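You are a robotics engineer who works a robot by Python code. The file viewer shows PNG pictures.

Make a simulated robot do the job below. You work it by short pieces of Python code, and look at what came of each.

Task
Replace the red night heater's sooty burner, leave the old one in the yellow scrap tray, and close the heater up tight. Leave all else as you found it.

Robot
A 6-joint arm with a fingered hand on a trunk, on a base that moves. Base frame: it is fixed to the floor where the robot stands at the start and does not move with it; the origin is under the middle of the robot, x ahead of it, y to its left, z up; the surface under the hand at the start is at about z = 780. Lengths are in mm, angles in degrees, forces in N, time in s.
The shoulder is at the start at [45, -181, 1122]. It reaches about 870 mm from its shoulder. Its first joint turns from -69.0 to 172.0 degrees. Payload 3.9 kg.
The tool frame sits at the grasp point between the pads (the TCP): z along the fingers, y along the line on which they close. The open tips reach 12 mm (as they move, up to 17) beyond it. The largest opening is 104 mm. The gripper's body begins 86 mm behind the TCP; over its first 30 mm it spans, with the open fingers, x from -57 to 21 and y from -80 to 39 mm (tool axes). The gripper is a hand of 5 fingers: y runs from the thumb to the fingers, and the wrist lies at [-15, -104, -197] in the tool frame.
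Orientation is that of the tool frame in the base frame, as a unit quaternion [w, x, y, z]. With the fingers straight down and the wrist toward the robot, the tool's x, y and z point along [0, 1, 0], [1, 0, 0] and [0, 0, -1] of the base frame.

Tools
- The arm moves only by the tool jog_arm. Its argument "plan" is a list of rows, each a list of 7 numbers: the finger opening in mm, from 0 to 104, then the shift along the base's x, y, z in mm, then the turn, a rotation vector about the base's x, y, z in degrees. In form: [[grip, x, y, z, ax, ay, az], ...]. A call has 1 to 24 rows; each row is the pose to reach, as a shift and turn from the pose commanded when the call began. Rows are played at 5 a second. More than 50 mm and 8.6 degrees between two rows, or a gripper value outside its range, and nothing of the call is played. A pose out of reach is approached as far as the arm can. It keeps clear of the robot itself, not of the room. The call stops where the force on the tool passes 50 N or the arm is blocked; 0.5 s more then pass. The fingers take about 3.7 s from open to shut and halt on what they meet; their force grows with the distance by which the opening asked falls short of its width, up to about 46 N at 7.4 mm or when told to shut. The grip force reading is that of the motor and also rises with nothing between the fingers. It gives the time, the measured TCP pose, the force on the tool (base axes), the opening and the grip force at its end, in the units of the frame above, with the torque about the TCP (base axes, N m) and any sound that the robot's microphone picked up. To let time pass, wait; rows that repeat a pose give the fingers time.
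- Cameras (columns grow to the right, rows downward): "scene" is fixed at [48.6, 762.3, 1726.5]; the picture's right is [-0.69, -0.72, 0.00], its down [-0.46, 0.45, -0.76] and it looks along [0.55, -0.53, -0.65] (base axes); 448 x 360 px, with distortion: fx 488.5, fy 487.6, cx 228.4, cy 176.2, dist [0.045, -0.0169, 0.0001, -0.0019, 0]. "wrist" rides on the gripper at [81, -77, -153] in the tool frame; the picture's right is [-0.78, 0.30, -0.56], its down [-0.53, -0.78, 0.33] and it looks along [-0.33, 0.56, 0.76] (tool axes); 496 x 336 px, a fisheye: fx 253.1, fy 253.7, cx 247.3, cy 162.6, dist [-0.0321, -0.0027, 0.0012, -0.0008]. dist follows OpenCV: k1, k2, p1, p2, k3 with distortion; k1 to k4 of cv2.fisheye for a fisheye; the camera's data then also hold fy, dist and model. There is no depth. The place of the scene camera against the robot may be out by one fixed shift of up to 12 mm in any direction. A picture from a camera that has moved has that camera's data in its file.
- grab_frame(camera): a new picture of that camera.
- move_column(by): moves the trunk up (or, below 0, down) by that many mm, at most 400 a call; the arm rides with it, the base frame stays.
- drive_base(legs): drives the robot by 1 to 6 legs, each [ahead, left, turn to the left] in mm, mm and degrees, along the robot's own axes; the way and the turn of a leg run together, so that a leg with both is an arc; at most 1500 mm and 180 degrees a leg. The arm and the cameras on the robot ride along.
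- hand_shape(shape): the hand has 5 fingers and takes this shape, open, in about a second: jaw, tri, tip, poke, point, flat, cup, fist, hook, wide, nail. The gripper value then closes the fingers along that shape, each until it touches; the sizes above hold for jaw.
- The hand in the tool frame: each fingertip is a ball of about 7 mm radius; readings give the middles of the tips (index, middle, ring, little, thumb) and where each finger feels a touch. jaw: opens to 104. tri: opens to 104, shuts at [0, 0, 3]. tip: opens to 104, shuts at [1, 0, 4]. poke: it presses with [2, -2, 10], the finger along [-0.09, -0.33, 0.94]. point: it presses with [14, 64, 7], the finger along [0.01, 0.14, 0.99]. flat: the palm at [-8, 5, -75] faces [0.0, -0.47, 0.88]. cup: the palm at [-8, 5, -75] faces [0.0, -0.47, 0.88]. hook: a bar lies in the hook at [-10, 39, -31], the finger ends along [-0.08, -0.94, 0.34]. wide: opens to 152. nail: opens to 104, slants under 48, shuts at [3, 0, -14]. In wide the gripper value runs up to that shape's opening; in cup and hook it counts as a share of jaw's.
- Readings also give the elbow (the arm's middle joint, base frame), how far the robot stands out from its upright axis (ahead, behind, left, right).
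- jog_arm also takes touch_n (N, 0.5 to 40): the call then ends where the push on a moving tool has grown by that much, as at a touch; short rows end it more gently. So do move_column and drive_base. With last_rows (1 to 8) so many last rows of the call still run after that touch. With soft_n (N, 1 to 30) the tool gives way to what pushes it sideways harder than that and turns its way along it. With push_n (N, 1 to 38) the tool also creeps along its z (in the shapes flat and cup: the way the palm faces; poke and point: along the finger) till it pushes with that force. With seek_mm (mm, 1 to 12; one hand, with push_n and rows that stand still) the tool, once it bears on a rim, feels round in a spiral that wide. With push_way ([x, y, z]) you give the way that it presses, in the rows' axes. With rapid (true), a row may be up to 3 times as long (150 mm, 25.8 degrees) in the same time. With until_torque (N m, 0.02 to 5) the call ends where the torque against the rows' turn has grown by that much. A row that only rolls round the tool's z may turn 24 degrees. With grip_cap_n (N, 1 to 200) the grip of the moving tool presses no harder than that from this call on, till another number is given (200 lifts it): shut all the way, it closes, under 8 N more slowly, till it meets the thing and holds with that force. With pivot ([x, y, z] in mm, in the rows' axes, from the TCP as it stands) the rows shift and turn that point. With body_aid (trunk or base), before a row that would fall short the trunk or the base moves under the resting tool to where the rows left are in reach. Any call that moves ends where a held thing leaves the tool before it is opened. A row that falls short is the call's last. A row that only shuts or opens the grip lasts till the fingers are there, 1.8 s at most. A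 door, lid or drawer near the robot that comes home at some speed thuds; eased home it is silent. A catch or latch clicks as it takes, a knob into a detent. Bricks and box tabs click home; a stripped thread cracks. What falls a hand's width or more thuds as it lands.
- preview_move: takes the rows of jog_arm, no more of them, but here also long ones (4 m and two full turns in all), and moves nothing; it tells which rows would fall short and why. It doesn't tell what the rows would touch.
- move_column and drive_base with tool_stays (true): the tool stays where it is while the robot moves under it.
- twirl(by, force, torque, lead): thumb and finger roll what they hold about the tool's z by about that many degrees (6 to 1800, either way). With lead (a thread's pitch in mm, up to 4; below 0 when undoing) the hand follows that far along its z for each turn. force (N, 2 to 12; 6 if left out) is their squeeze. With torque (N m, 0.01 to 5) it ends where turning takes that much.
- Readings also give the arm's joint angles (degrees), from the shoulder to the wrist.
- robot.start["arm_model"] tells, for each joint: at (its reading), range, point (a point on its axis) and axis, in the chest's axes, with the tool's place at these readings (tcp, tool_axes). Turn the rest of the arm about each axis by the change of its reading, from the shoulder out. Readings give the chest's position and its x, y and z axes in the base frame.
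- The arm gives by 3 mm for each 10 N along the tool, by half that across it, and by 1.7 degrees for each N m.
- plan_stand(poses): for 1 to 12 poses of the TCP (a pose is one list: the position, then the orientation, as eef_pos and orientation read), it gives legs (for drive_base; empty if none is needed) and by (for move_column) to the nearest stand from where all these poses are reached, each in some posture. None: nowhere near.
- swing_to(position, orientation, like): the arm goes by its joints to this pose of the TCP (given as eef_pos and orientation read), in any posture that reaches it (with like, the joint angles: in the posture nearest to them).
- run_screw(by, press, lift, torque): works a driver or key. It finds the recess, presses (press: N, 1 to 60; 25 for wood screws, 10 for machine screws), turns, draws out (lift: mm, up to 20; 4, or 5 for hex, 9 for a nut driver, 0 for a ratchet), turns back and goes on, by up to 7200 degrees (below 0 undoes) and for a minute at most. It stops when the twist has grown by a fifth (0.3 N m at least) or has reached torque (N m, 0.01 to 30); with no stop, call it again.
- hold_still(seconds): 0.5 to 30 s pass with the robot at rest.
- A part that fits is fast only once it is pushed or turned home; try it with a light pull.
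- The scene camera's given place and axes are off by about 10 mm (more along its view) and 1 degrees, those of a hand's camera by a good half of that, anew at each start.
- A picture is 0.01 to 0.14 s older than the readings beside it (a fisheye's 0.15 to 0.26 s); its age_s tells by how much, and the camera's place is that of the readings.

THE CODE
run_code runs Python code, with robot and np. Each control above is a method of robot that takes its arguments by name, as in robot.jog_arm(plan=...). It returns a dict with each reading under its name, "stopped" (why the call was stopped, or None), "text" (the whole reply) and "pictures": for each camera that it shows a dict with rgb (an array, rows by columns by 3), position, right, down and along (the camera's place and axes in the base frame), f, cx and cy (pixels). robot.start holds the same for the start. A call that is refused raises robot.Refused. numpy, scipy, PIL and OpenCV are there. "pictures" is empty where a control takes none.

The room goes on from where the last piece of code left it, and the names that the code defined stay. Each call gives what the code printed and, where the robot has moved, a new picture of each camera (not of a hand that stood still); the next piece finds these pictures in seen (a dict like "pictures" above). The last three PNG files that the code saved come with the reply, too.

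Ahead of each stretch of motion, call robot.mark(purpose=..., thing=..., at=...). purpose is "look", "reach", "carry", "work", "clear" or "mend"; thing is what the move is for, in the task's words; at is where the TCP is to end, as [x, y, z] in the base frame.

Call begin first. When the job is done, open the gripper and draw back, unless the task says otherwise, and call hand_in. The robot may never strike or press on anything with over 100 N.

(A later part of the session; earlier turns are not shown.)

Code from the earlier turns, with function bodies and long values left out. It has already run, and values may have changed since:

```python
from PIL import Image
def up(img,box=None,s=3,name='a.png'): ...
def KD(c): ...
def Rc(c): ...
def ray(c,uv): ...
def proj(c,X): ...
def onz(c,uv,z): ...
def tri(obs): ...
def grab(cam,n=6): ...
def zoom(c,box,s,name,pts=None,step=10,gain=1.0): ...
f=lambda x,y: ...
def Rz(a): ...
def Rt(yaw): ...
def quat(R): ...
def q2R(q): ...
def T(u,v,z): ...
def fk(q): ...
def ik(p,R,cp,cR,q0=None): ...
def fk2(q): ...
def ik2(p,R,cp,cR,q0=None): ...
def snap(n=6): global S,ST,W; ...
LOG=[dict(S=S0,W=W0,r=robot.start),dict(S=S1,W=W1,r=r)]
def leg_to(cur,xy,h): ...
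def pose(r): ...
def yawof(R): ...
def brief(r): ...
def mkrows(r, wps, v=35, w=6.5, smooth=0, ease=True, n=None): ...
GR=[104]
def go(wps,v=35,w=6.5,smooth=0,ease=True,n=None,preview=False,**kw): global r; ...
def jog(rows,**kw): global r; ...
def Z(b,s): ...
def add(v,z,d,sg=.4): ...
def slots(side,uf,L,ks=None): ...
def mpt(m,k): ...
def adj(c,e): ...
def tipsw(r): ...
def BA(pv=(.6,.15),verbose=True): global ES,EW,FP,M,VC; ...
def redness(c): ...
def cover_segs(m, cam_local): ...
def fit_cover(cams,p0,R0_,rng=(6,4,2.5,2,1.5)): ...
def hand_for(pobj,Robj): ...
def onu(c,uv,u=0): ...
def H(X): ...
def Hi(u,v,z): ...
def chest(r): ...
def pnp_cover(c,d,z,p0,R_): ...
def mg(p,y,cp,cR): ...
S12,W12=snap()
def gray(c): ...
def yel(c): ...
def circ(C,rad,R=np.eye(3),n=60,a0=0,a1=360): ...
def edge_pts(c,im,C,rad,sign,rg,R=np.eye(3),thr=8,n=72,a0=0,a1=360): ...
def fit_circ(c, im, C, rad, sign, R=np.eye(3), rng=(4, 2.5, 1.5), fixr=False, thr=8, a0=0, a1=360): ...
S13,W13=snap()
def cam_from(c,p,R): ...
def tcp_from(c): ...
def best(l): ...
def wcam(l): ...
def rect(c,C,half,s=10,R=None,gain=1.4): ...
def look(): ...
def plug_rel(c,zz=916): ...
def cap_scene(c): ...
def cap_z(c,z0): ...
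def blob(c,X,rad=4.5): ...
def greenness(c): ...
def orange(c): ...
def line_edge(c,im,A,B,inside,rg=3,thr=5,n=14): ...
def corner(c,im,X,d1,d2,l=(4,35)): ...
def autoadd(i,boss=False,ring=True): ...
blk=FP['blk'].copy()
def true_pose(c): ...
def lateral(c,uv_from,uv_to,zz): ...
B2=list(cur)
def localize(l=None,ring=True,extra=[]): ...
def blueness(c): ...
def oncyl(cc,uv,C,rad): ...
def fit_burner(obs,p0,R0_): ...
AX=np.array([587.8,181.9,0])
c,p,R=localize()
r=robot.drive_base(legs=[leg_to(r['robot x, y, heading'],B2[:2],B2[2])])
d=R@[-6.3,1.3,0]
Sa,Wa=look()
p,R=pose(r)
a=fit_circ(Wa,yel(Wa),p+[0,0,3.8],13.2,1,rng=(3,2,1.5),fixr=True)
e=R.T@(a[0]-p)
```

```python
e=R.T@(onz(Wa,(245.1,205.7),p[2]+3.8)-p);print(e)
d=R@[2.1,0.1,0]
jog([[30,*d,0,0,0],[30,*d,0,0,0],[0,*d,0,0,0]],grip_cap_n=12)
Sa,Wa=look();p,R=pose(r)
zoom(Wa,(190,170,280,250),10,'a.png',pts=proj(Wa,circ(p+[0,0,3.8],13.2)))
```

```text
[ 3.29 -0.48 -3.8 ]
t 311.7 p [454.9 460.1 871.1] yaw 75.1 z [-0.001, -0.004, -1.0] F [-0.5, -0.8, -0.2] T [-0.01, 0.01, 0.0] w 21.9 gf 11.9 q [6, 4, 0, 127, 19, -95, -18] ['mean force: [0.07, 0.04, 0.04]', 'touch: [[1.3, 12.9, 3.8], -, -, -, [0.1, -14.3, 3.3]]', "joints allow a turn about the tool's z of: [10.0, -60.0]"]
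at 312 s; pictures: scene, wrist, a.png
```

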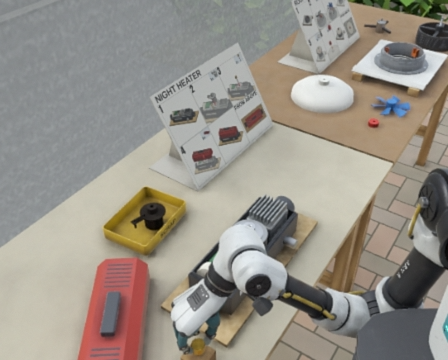

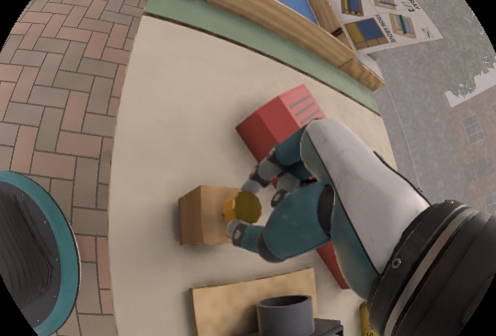

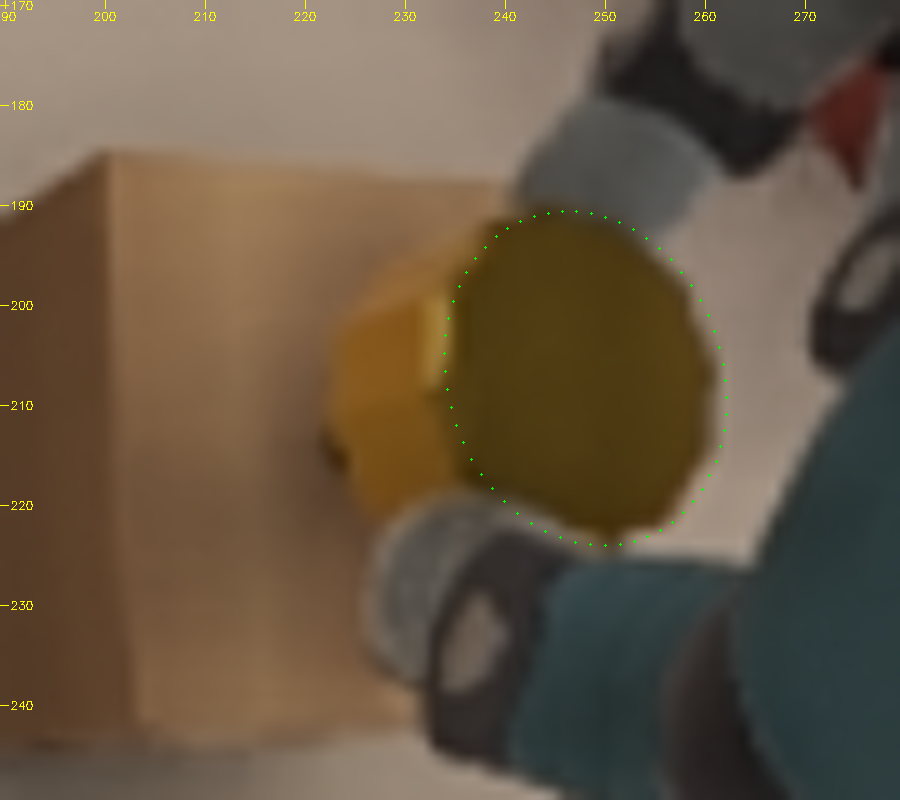

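```python
robot.mark(purpose='carry',thing="glow plug",at=(AX+[0,0,917]).tolist())
jog([[0,0,0,k,0,0,0] for k in (3,8,14,21,28,35,42,49,56,63,70,77)],touch_n=6)
Sa,Wa=look();L_p1=LOG[-1];zoom(Wa,(165,180,275,260),9,'b.png');zoom(Sa,(175,305,220,360),16,'c.png',step=5)
p,R=pose(r);b1=np.array([41,279,0.]);h1=29.4;cur=r['robot x, y, heading']
pre=np.r_[cur[:2],0]+Rz(cur[2]-h1)@(AX+[0,0,1010]-b1);ypre=100+cur[2]-h1;print(pre,ypre)
wp=[(np.r_[p[:2]*.6+pre[:2]*.4,990],Rt(94),0),(pre,Rt(ypre),0)]
go(wp,v=18,w=5.5,smooth=1,preview=True)
```

```text
t 315.8 p [454.1 460.6 948.3] yaw 75.1 z [-0.001, -0.004, -1.0] F [0.4, -0.7, -0.1] T [0.0, 0.0, 0.01] w 21.5 gf 12.4 q [15, 5, 0, 133, 21, -110, -13] ['touch: [[1.4, 12.9, 4.2], -, -, -, [0.1, -14.1, 3.0]]', "joints allow a turn about the tool's z of: [20.0, -50.0]"]
[ 575.62  361.4  1010.  ] 118.79999999999998
12 every row is in reach
fingertips at the last pose, as now bent (base frame): [[566.0, 376.0, 1006.0], [583.0, 363.0, 1069.0], [599.0, 369.0, 1076.0], [610.0, 374.0, 1081.0], [585.0, 345.0, 1007.0]]
at 316 s; pictures: scene, wrist, b.png, c.png
```

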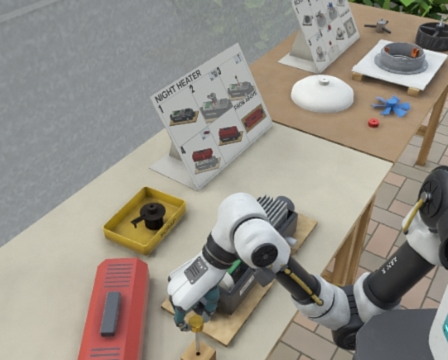

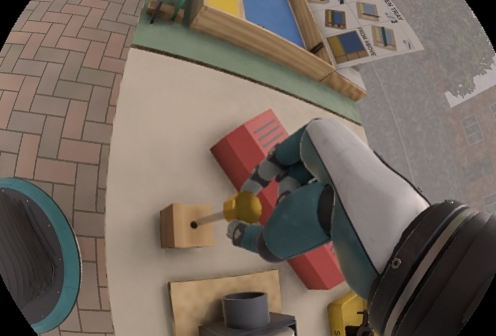

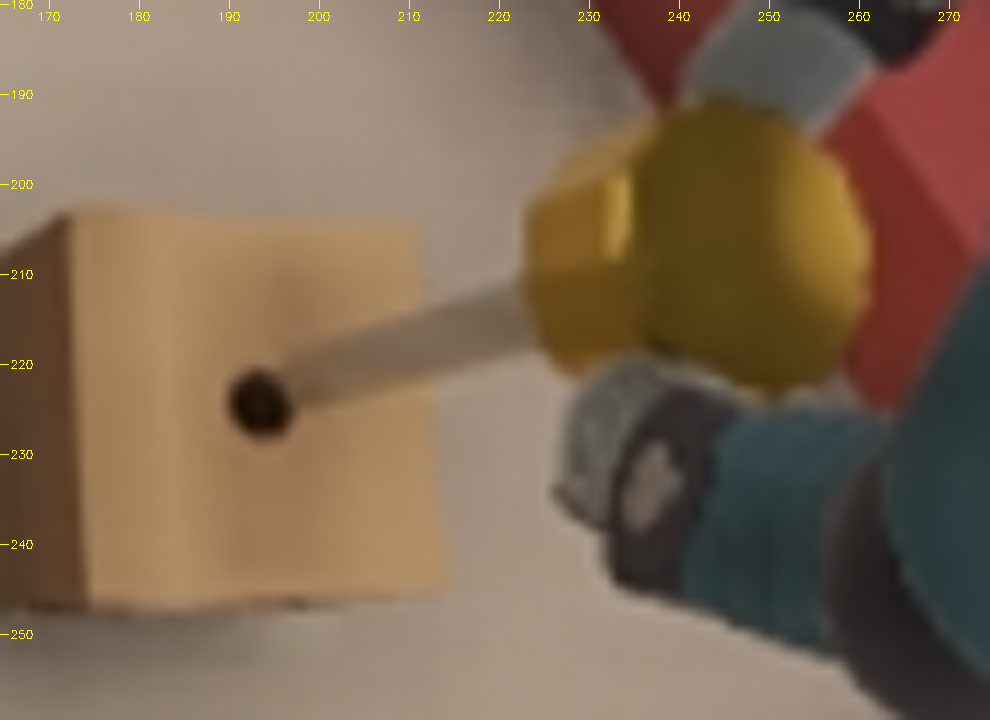

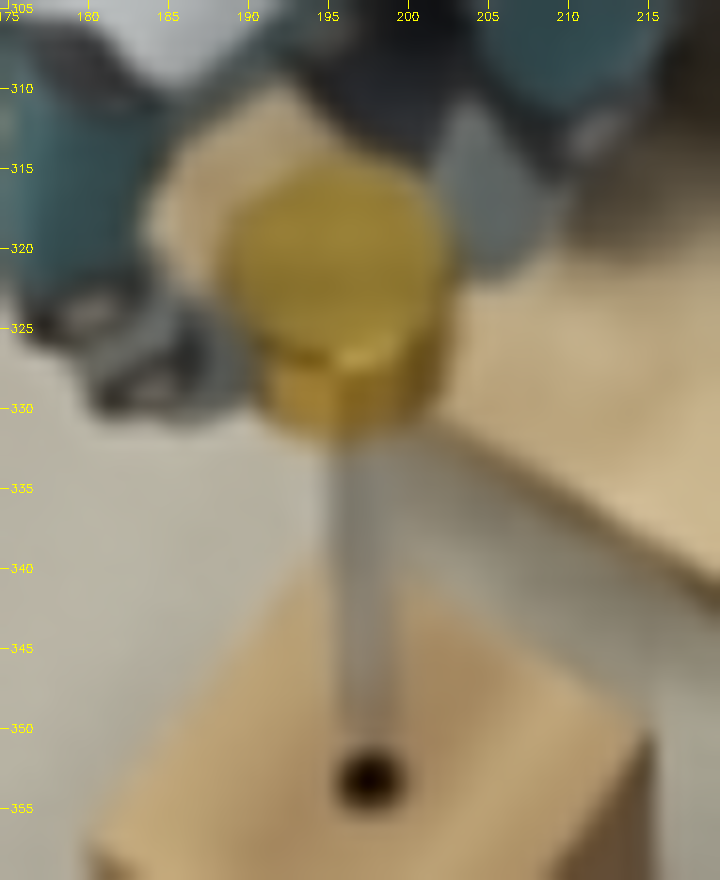

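```python
go(wp,v=18,w=5.5,smooth=1)
Sa,Wa=look();L_p2=LOG[-1];p,R=pose(r);u=proj(Sa,p).astype(int);bx2=(u[0]-20,u[1]-15,u[0]+20,u[1]+45);print(bx2);zoom(Sa,bx2,14,'a.png',step=5)
r=robot.drive_base(legs=[leg_to(r['robot x, y, heading'],b1,h1)]);brief(r);print(r['robot x, y, heading'])
Sa,Wa=look();c,p,R=localize()
zoom(Wa,(165,180,275,260),9,'b.png',pts=proj(c,[AX+[0,0,900]]));zoom(Sa,(225,175,275,245),14,'c.png',step=5)
```

```text
t 318.7 p [ 573.6  361.7 1009.7] yaw 118.7 z [-0.002, 0.01, -1.0] F [-0.2, -0.1, -1.4] T [-0.02, 0.02, -0.01] w 21.7 gf 12.7 q [24, 60, 0, 109, 96, -94, -43] ['touch: [[1.2, 12.8, 4.3], -, -, -, [0.9, -13.6, 3.2]]', "joints allow a turn about the tool's z of: [30.0, -20.0]"]
(np.int64(172), np.int64(220), np.int64(212), np.int64(280))
t 320.2 p [ 587.   182.9 1010.2] yaw 99.6 z [0.001, 0.01, -1.0] F [0.3, -0.4, -1.7] T [0.01, 0.0, -0.01] w 21.7 gf 11.9 q [24, 60, 0, 109, 96, -94, -43] ['touch: [[-0.2, 13.2, 3.8], -, -, -, [0.9, -14.3, 3.0]]']
[44.8, 279.5, 29.2]
localized 4 [ 586.81  181.38 1009.75] [-0.19 -1.52 -0.45]
at 320 s; pictures: scene, wrist, a.png, b.png, c.png
```

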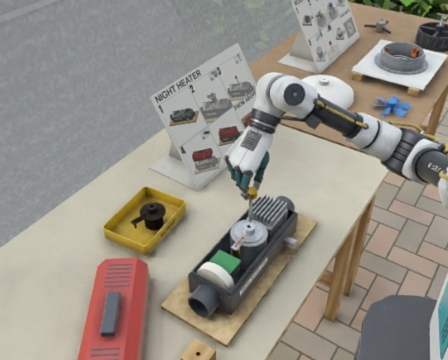

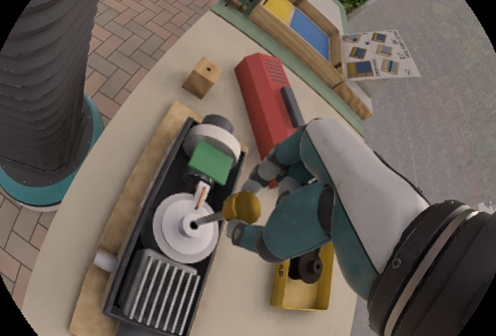

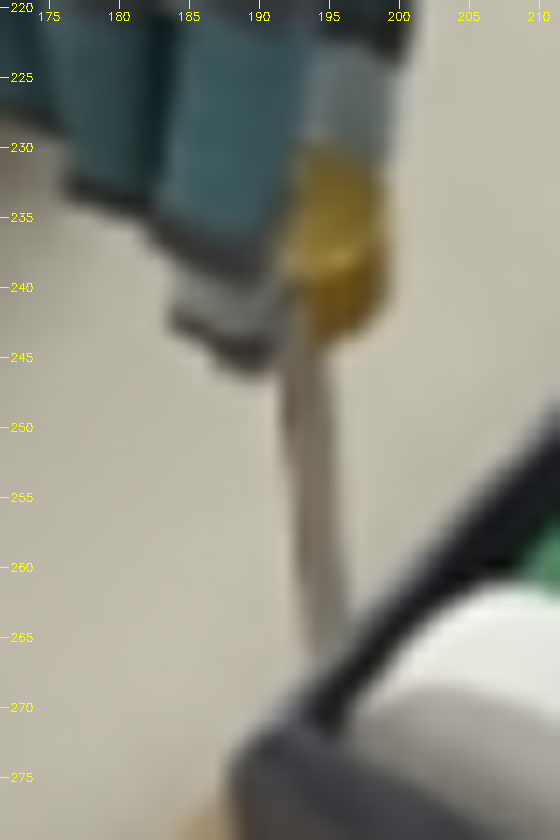

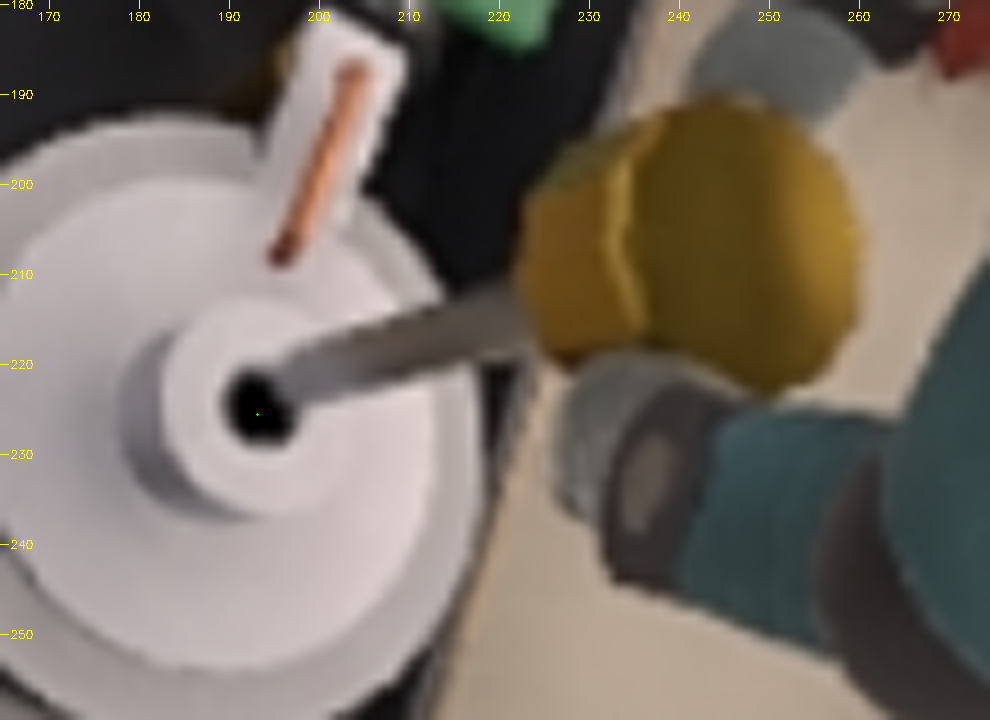

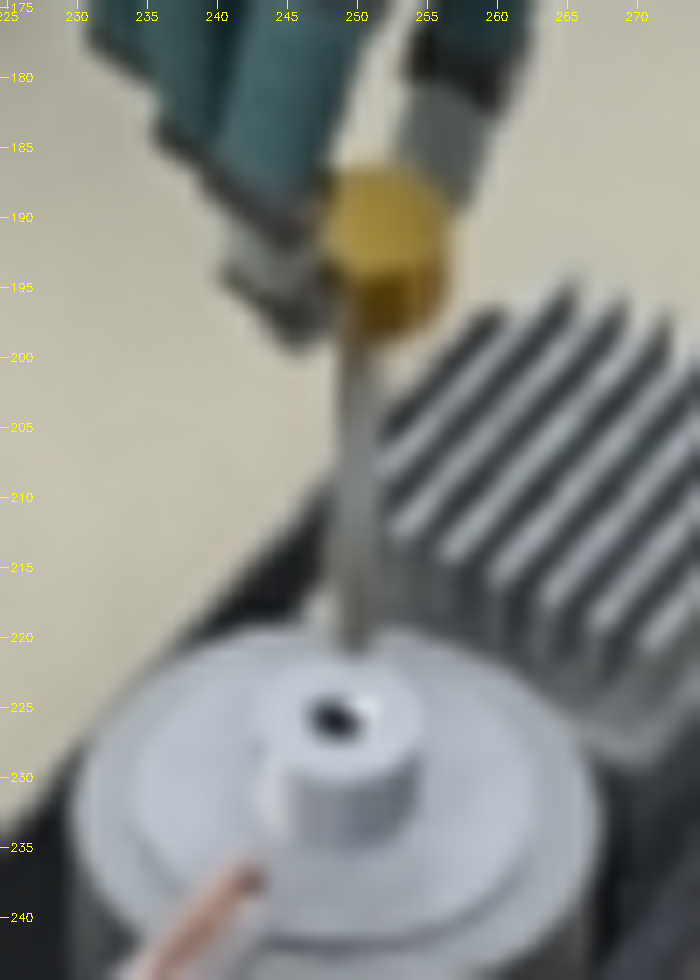

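```python
z=Z((165,180),9);zs=Z((225,175),14)
tip,e1=tri([(c,z(302,378)),(Sa,zs(356,642))]);hole,e2=tri([(c,z(261,406)),(Sa,zs(340,717))]);cap,e3=tri([(c,z(735,246)),(Sa,zs(365,220))])
print(tip,e1,hole,e2,cap,e3)
l1=lateral(c,z(302,378),z(261,406),(920,900));l2=lateral(Sa,zs(356,642),zs(340,717),(920,900));print(l1,l2,np.linalg.solve([l1[0],l2[0]],[l1[1],l2[1]]))
l1=lateral(c,z(735,246),z(261,406),(1013.5,900));l2=lateral(Sa,zs(365,220),zs(340,717),(1013.5,900));print(l1,l2,np.linalg.solve([l1[0],l2[0]],[l1[1],l2[1]]))
print(R.T@(tip-p),R.T@(cap-p))
```

```text
[584.64 181.94 920.68] [array([0.1, 0. ]), array([0., 0.])] [587.15 182.54 901.72] [array([-0., -0.]), array([-0., -0.])] [ 586.33  181.46 1011.89] [array([0.8, 0.2]), array([0.2, 0.2])]
(array([-0.81,  0.59]), np.float64(-1.73911330108663), array([2.9 , 1.01])) (array([0.74, 0.68]), np.float64(2.15183402370032), array([ 3.07, -0.15])) [2.5  0.46]
(array([-0.81,  0.59]), np.float64(-0.3998746067862227), array([2.68, 2.97])) (array([0.74, 0.68]), np.float64(0.8330737892626292), array([ 2.41, -1.39])) [0.78 0.38]
[ 2.22  0.3  89.07] [ 0.46  0.18 -2.14]
at 320 s; pictures: none, as the robot has not moved
```

```python
rows=[[0,.5,.25,-3,0,-.6,0],[0,.8,.4,-8,.05,-1.05,0]]+[[0,.8,.4,-k,.05,-1.05,0] for k in (12,15,17,19,21,24,28,33,38,43,48,53,58,63,68,73,78)]
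jog(rows,touch_n=3)
Sa,Wa=look();c,p,R=localize()
zoom(Wa,(165,170,275,260),9,'b.png',pts=proj(c,circ(AX+[0,0,p[2]+3.3],13.2)));zoom(Sa,(225,185,275,250),14,'c.png',step=5)
```

```text
t 325.1 p [585.6 181.8 931.5] yaw 99.8 z [0.015, 0.011, -1.0] F [0.0, 0.3, -1.3] T [0.03, -0.02, 0.02] w 20.1 gf 12.3 q [15, 55, 0, 107, 89, -88, -50] ['touch: [[-0.4, 12.8, 3.5], -, -, -, [-0.4, -12.6, 2.8]]', "joints allow a turn about the tool's z of: [150.0, -20.0]"]
localized 3 [586.81 181.67 931.71] [ 1.21 -0.13  0.21]
at 325 s; pictures: scene, wrist, b.png, c.png
```

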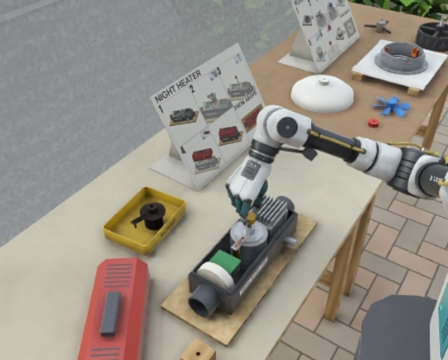

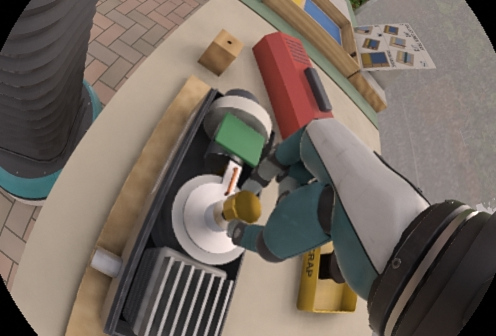

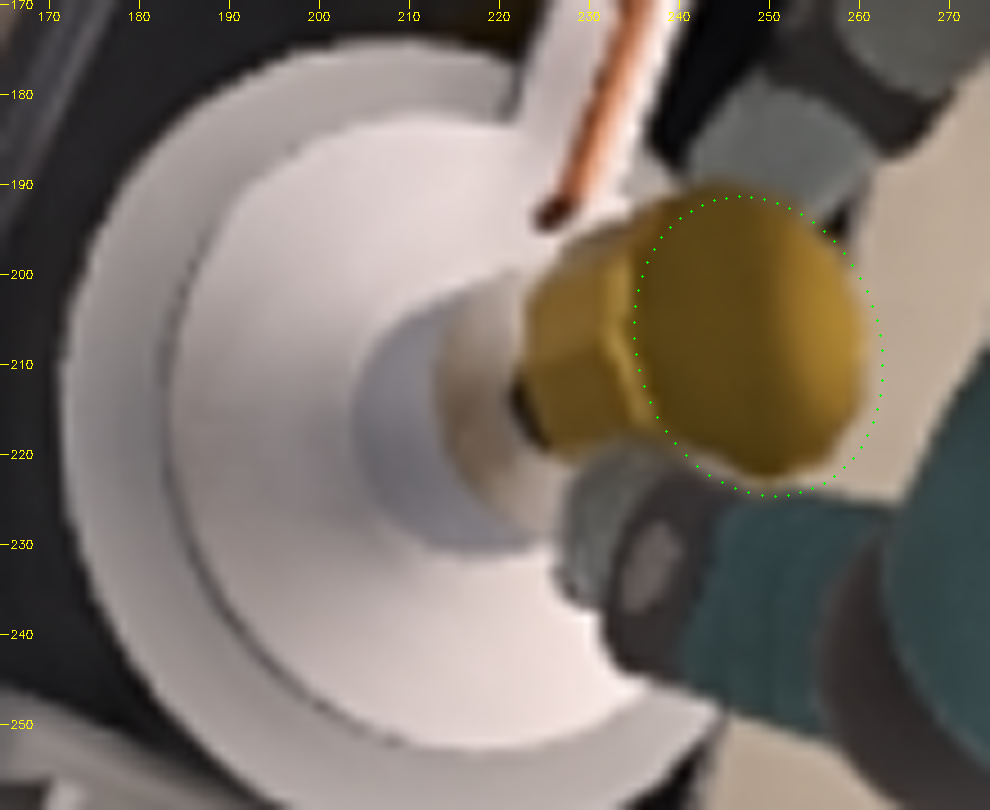

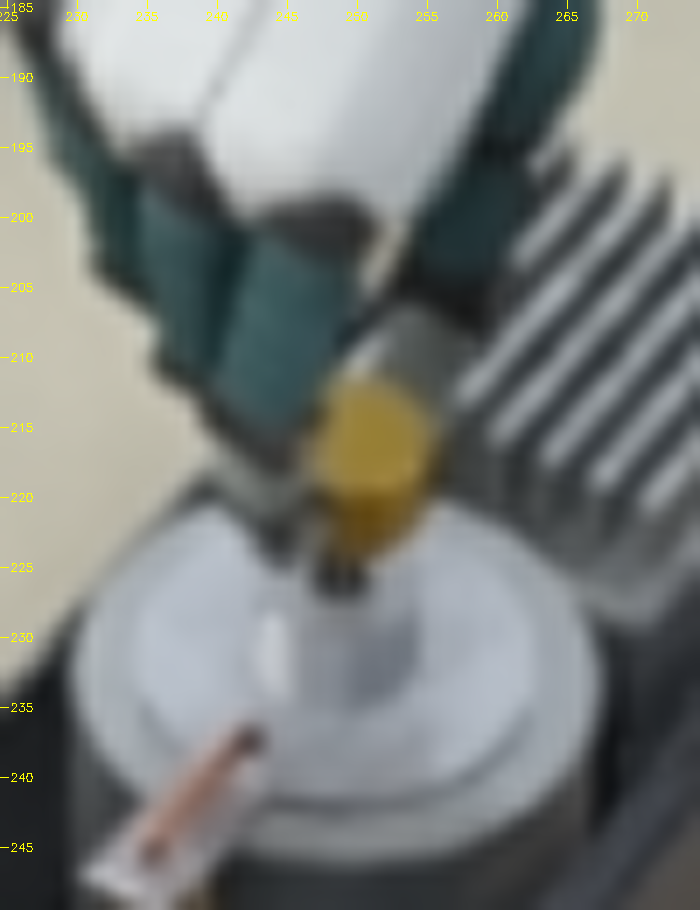

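```python
rows=[[0,.8,0,-2,-.25,.45,0]]+[[0,1.6,0.1,-k,-.5,.9,0] for k in (4.5,7,9,11,12.5,14,15.5,17,18.5,20)]
jog(rows,touch_n=3.5)
Sa,Wa=look();c,p,R=localize()
zoom(Wa,(165,170,275,260),9,'b.png',pts=proj(c,circ(AX+[0,0,p[2]+3.3],13.2)));zoom(Sa,(220,195,280,265),12,'c.png',step=5)
```

```text
t 327.7 p [588.6 182.4 919.3] yaw 99.8 z [0.006, 0.003, -1.0] F [-0.6, 0.9, 0.4] T [0.01, 0.0, 0.02] w 19.7 gf 11.9 q [16, 52, 0, 105, 86, -90, -51] ['touch: [[0.8, 14.1, 4.3], -, -, -, [0.0, -13.7, 3.2]]', "joints allow a turn about the tool's z of: [150.0, -20.0]", "stopped in row 10: the force on the tool changed by as much as was asked; the commanded pose now lies on the row's line, as far along as the tool got"]
localized 2 [588.86 181.37 918.85] [ 0.26 -1.03 -0.45]
at 328 s; pictures: scene, wrist, b.png, c.png
```

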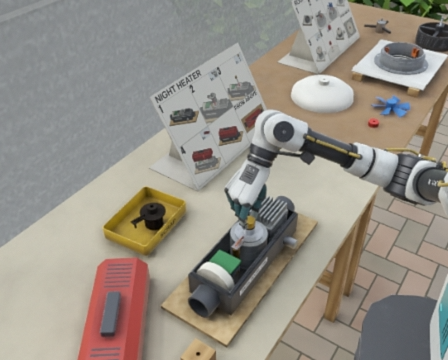

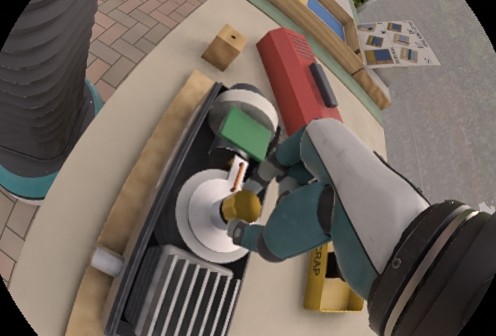

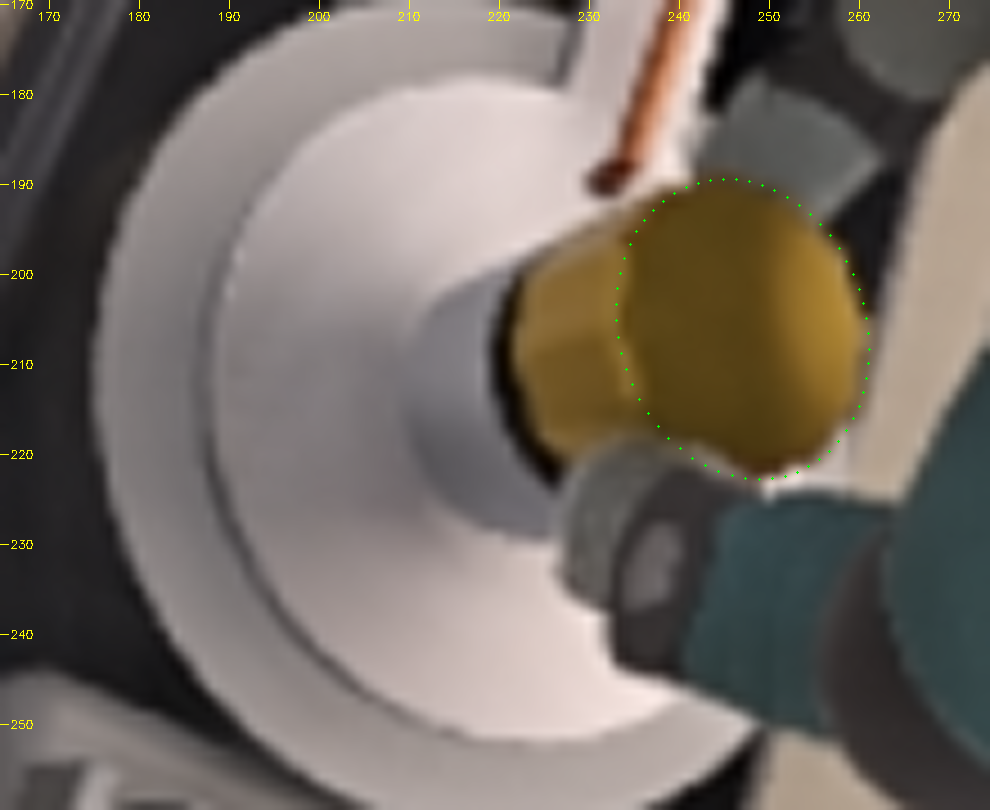

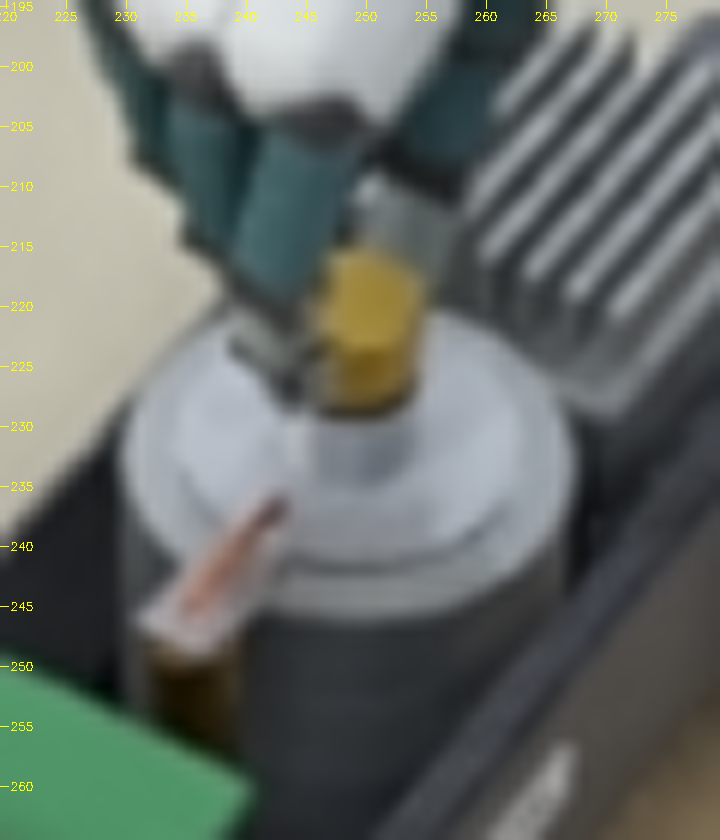

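```python
L_start=LOG[-1]
robot.mark(purpose='work',thing="glow plug",at=(AX+[0,0,912]).tolist())
r=robot.twirl(by=540,lead=1.25,force=8);brief(r)
Sa,Wa=look();c,p,R=localize()
zoom(Wa,(165,170,275,260),9,'b.png',pts=proj(c,circ(AX+[0,0,920],13.2)));zoom(Sa,(220,195,280,265),12,'c.png',step=5)
```

```text
t 354.0 p [588.5 180.5 917.2] yaw 99.8 z [0.006, 0.003, -1.0] F [0.3, -0.4, 0.6] T [-0.02, 0.0, -0.01] w 26.5 gf 0.1 q [15, 52, 0, 105, 86, -90, -52] ['fingers rolled: 543.0', 'strokes: 13']
localized 2 [588.89 180.33 917.16] [ 0.39 -0.17 -0.04]
at 354 s; pictures: scene, wrist, b.png, c.png
```

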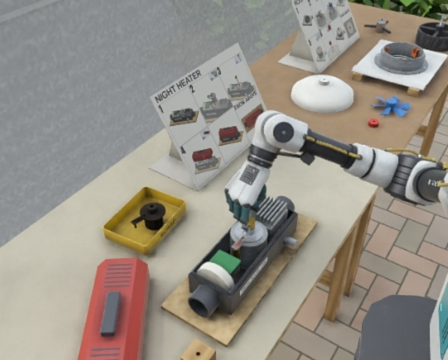

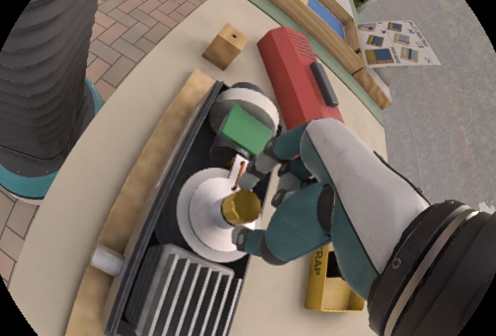

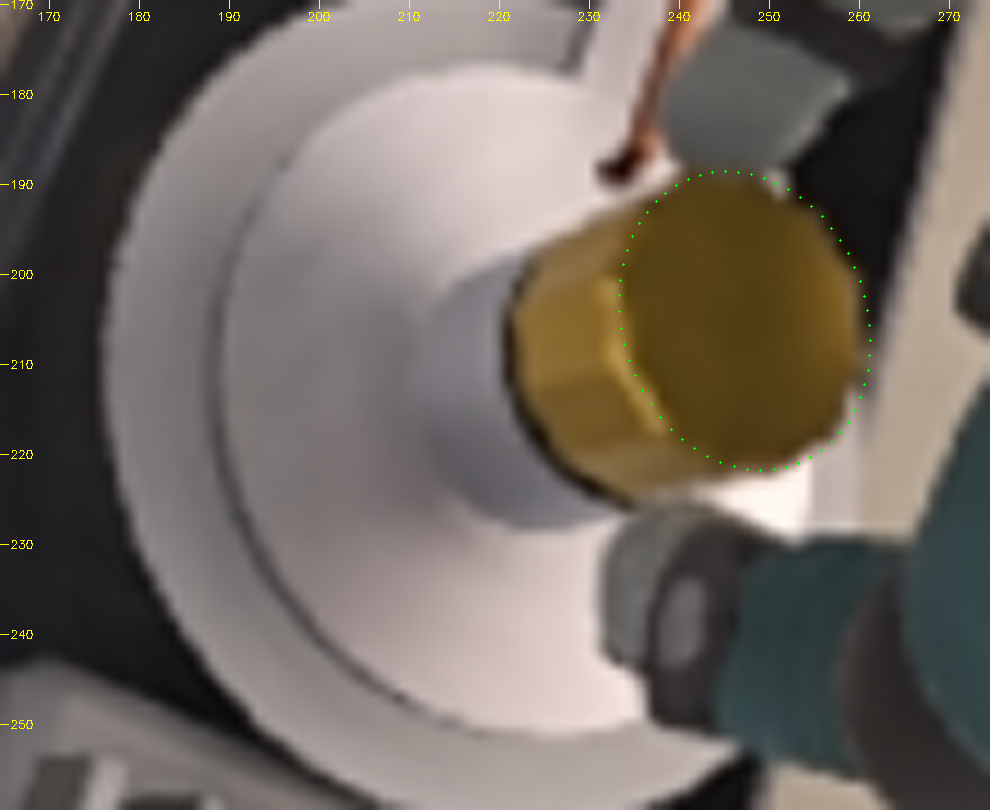

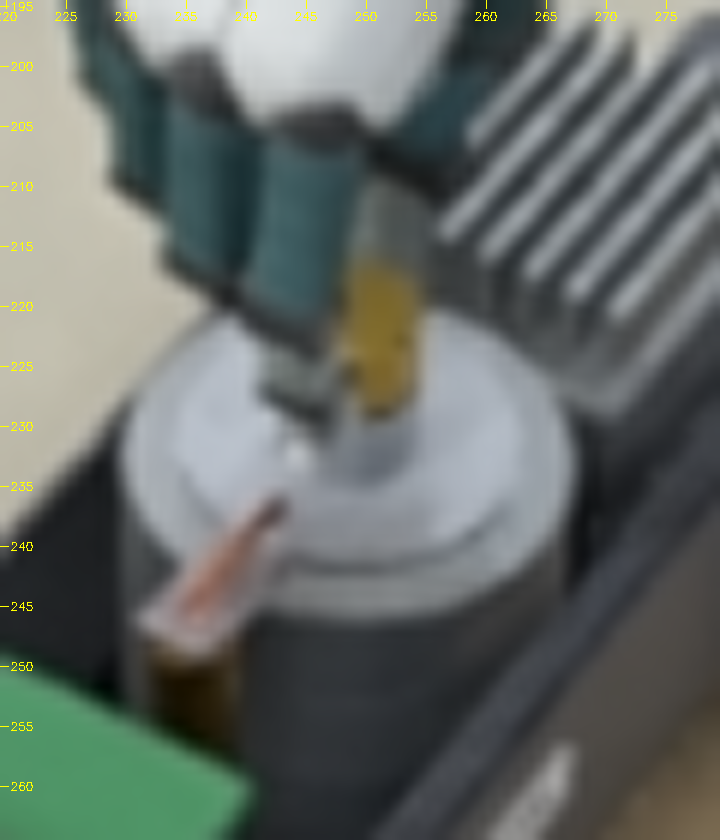

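```python
r=robot.twirl(by=1200,lead=1.25,force=9);brief(r)
Sa,Wa=look();c,p,R=localize()
zoom(Wa,(165,170,275,260),9,'b.png',pts=proj(c,circ(AX+[0,0,916],13.2)));zoom(Sa,(220,195,280,265),12,'c.png',step=5)
```

```text
t 428.1 p [581.3 197.5 911.9] yaw 23.1 z [-0.004, 0.001, -1.0] F [-0.5, 0.4, -0.1] T [0.02, -0.02, 0.02] w 49.7 gf 0.1 q [2, 34, 0, 128, 23, -87, 25] ['mean force: [-0.48, 0.33, -0.22]', 'fingers rolled: 905.0', 'strokes: 20']
localized 5 [580.86 197.27 911.57] [-0.44 -0.23 -0.33]
at 428 s; pictures: scene, wrist, b.png, c.png
```

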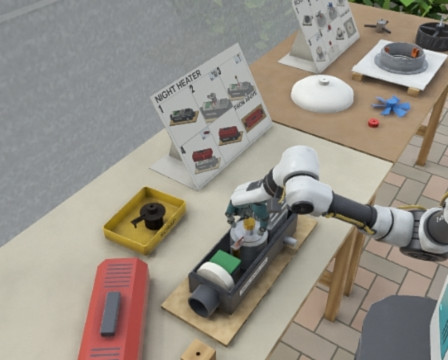

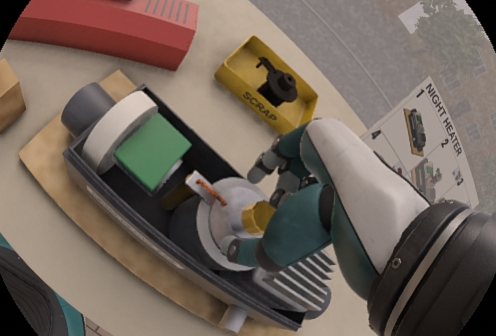

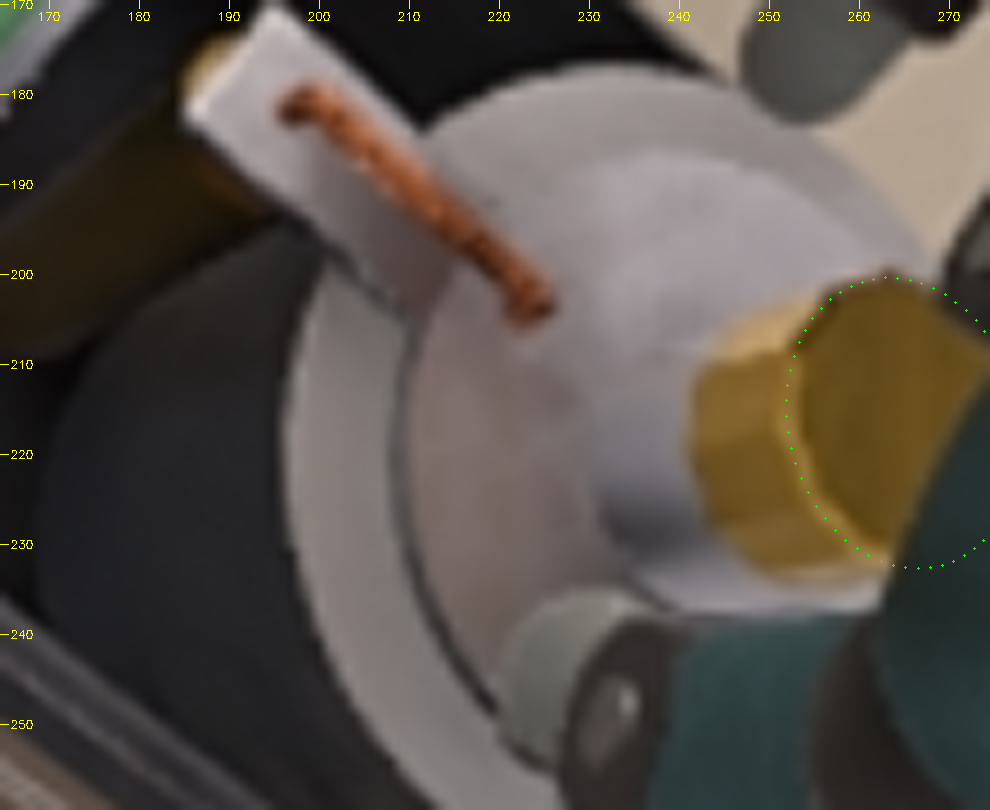

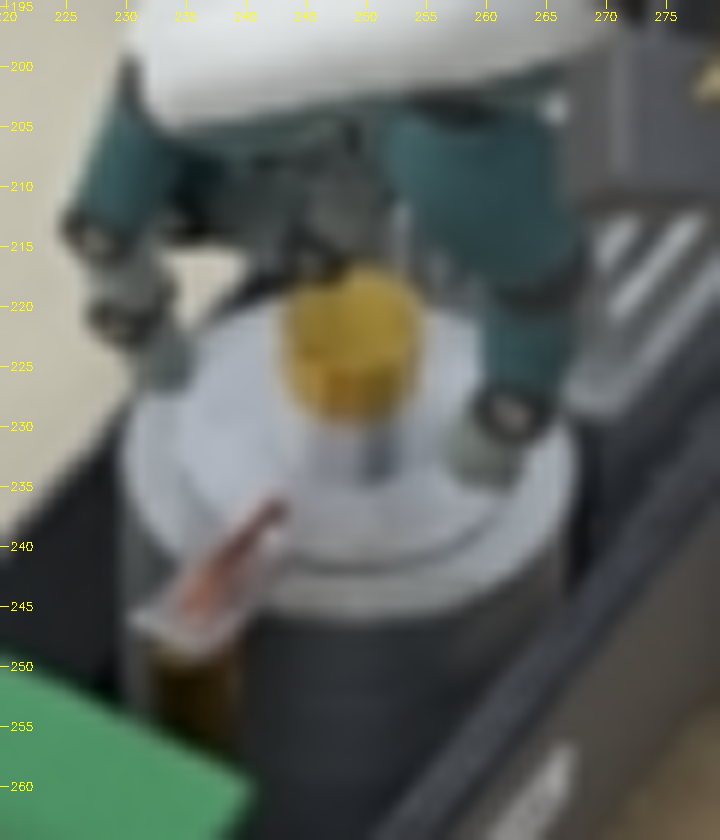

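```python
print(r['text']);L_t1=LOG[-1]
S_=grab('scene',16)
a=np.hstack([S12['rgb'][208:242,234:264],S_['rgb'][208:242,234:264],L_start['S']['rgb'][208:242,234:264]])
up(a,None,16,'a.png')
for s_ in (S12,S13,S_,L_start['S']):
    y=s_['rgb'].astype(float);y=((y[...,0]-y[...,2])/(y.sum(2)+20))[212:235,248:251].mean(1);print(np.round(y*100).astype(int))
```

```text
time: 428.1
eef_pos: [581.3, 197.5, 911.9]
orientation: [-0.002, 0.551, 0.834, -0.001]
force: [-0.5, 0.4, -0.1]
mean force: [-0.48, 0.33, -0.22]
wrist_torque: [0.02, -0.02, 0.02]
gripper_width: 49.7
grasp_force: 0.1
shape: tip
fingertips: [[-0.2, 32.0, 4.4], [-8.8, -3.3, -47.0], [-25.7, -6.8, -56.0], [-35.7, -7.9, -62.1], [0.2, -32.4, 2.5]]
joint angles: [1.8, 34.2, 0.0, 127.5, 23.3, -86.9, 25.3]
elbow: [263.3, -14.9, 966.0]
trunk travel left (down, up): [-342.0, 115.0]
robot x, y, heading: [44.9, 279.4, 29.2]
stands out: [482.0, 325.0, 294.0, 445.0]
chest position: [29.2, 265.4, 1238.1]
chest axes: [[0.871, 0.4898, -0.0369], [-0.4901, 0.8717, 0.0031], [0.0337, 0.0154, 0.9993]]
fingers rolled: 905.0
strokes: 20
[-2 -2 -1  1  7 14 19 24 26 26 26 26 24 26 34 34 30 26 25 24 13  8  8]
[-2 -2 -2  0  5 12 20 26 28 28 28 29 28 25 32 33 30 26 25 24 14  8  8]
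[-1  0  0  1  7 15 20 23 26 27 28 28 28 28 32 32 28 19  8  1 -2 -3 -3]
[-5 -4  0  8 14 20 23 25 25 25 24 24 28 28 26 22 18 10 -1 -3 -4 -4 -4]
at 428 s; pictures: a.png
```

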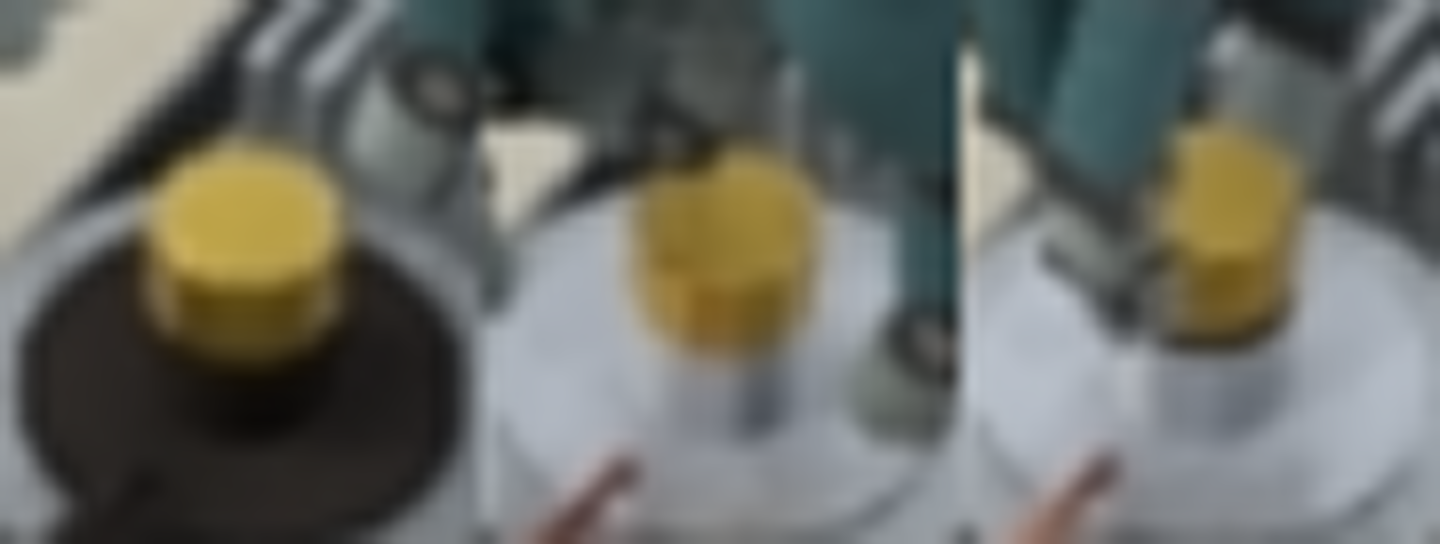

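```python
robot.mark(purpose='mend',thing="glow plug",at=(AX+[0,0,911.5]).tolist())
d=AX+[0,0,911.5]-p;print(d)
jog([[46,*(d*.25),0,0,0],[42,*(d*.62),0,0,0],[37,*(d*.92),0,0,0],[33,*d,0,0,0]])
Sa,Wa=look();c,p,R=localize();L_t2=LOG[-1];print(R.T@(AX+[0,0,916]-p))
zoom(Wa,(190,170,280,250),10,'a.png',pts=proj(c,circ(p+[0,0,916-p[2]],13.2)))
```

```text
[  6.94 -15.37  -0.07]
t 429.4 p [588.7 183.5 910. ] yaw 23.1 z [-0.004, 0.001, -1.0] F [-0.4, 0.3, -0.6] T [-0.02, -0.01, -0.02] w 30.0 gf 0.1 q [-1, 41, 0, 127, 27, -82, 29] ["joints allow a turn about the tool's z of: [80.0, -100.0]"]
localized 5 [588.39 182.63 910.63] [-0.31 -0.87  0.63]
[-0.44 -0.85 -5.37]
at 429 s; pictures: scene, wrist, a.png
```

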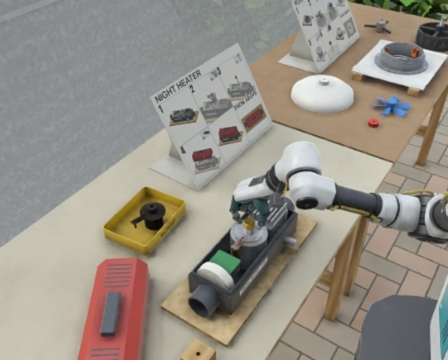

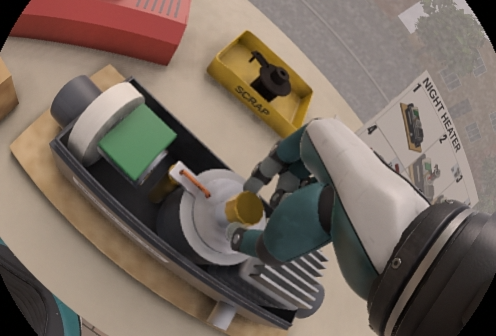

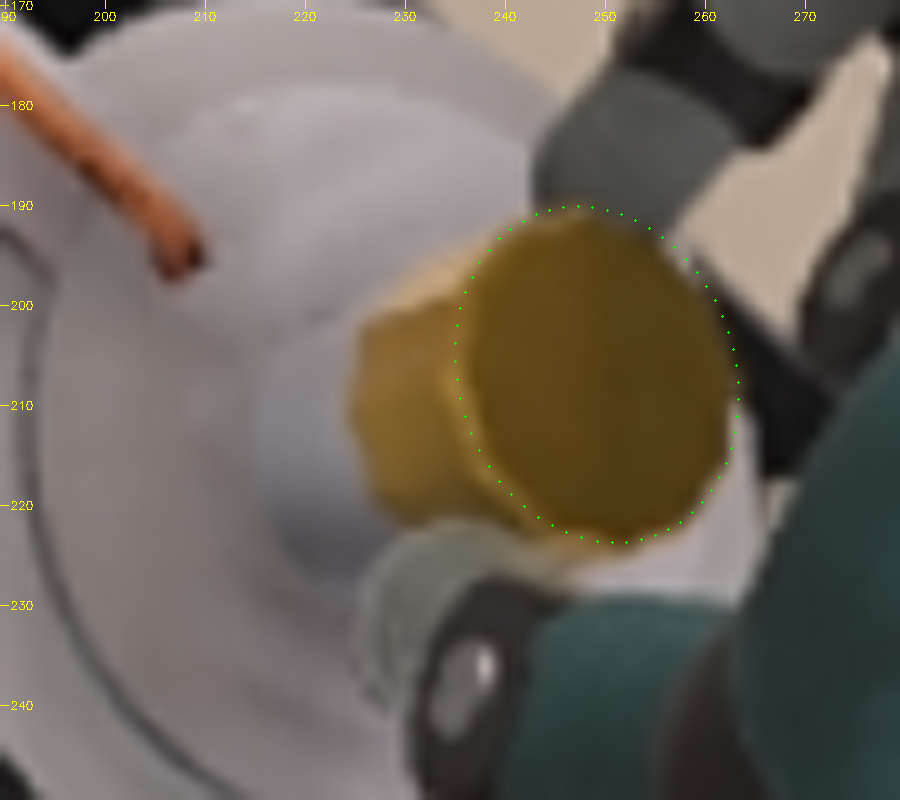

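```python
robot.mark(purpose='work',thing="glow plug",at=(AX+[0,0,911]).tolist())
d=R@[0,-.7,0]
jog([[0,*d,0,0,0]],grip_cap_n=20)
Sa,Wa=look();L_t3=LOG[-1];zoom(Wa,(190,170,280,250),8,'a.png')
jog([[0,0,0,0,0,0,-k] for k in np.arange(2,46,2.5)],until_torque=0.2)
Sa,Wa=look();L_t4=LOG[-1];zoom(Wa,(190,170,280,250),8,'b.png')
ims=[]
for l in (L_t2,L_t3,L_t4):
    c,p,R=localize(l);ims.append(rect(c,AX+[0,0,916],24,9))
Image.fromarray(np.hstack(ims)).save('c.png')
```

```text
t 430.8 p [587.1 183.1 910.1] yaw 23.3 z [-0.005, 0.003, -1.0] F [0.7, 0.3, 0.3] T [0.03, 0.01, 0.02] w 19.6 gf 19.9 q [-1, 41, 0, 127, 28, -82, 29] ['touch: [[-0.2, 12.9, 4.2], -, -, -, [0.3, -12.6, 3.4]]', "joints allow a turn about the tool's z of: [80.0, -100.0]"]
t 433.1 p [586.8 183.7 911.4] yaw 7.9 z [0.001, 0.007, -1.0] F [0.1, 1.7, 0.5] T [0.02, 0.03, 0.18] w 18.8 gf 19.7 q [4, 28, 0, 126, 11, -93, 33] ['touch: [[0.2, 12.8, 4.1], -, -, -, [-2.6, -13.9, 3.4]]', "joints allow a turn about the tool's z of: [60.0, -120.0]", 'stopped in row 7: the torque grew by the amount asked; the commanded pose is now the measured one']
localized 5 [588.39 182.63 910.63] [-0.31 -0.87  0.63]
localized 5 [587.6  182.57 910.64] [ 0.5  -0.53  0.54]
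localized 5 [587.24 184.27 911.14] [ 0.44  0.57 -0.26]
at 433 s; pictures: scene, wrist, a.png, b.png, c.png
```

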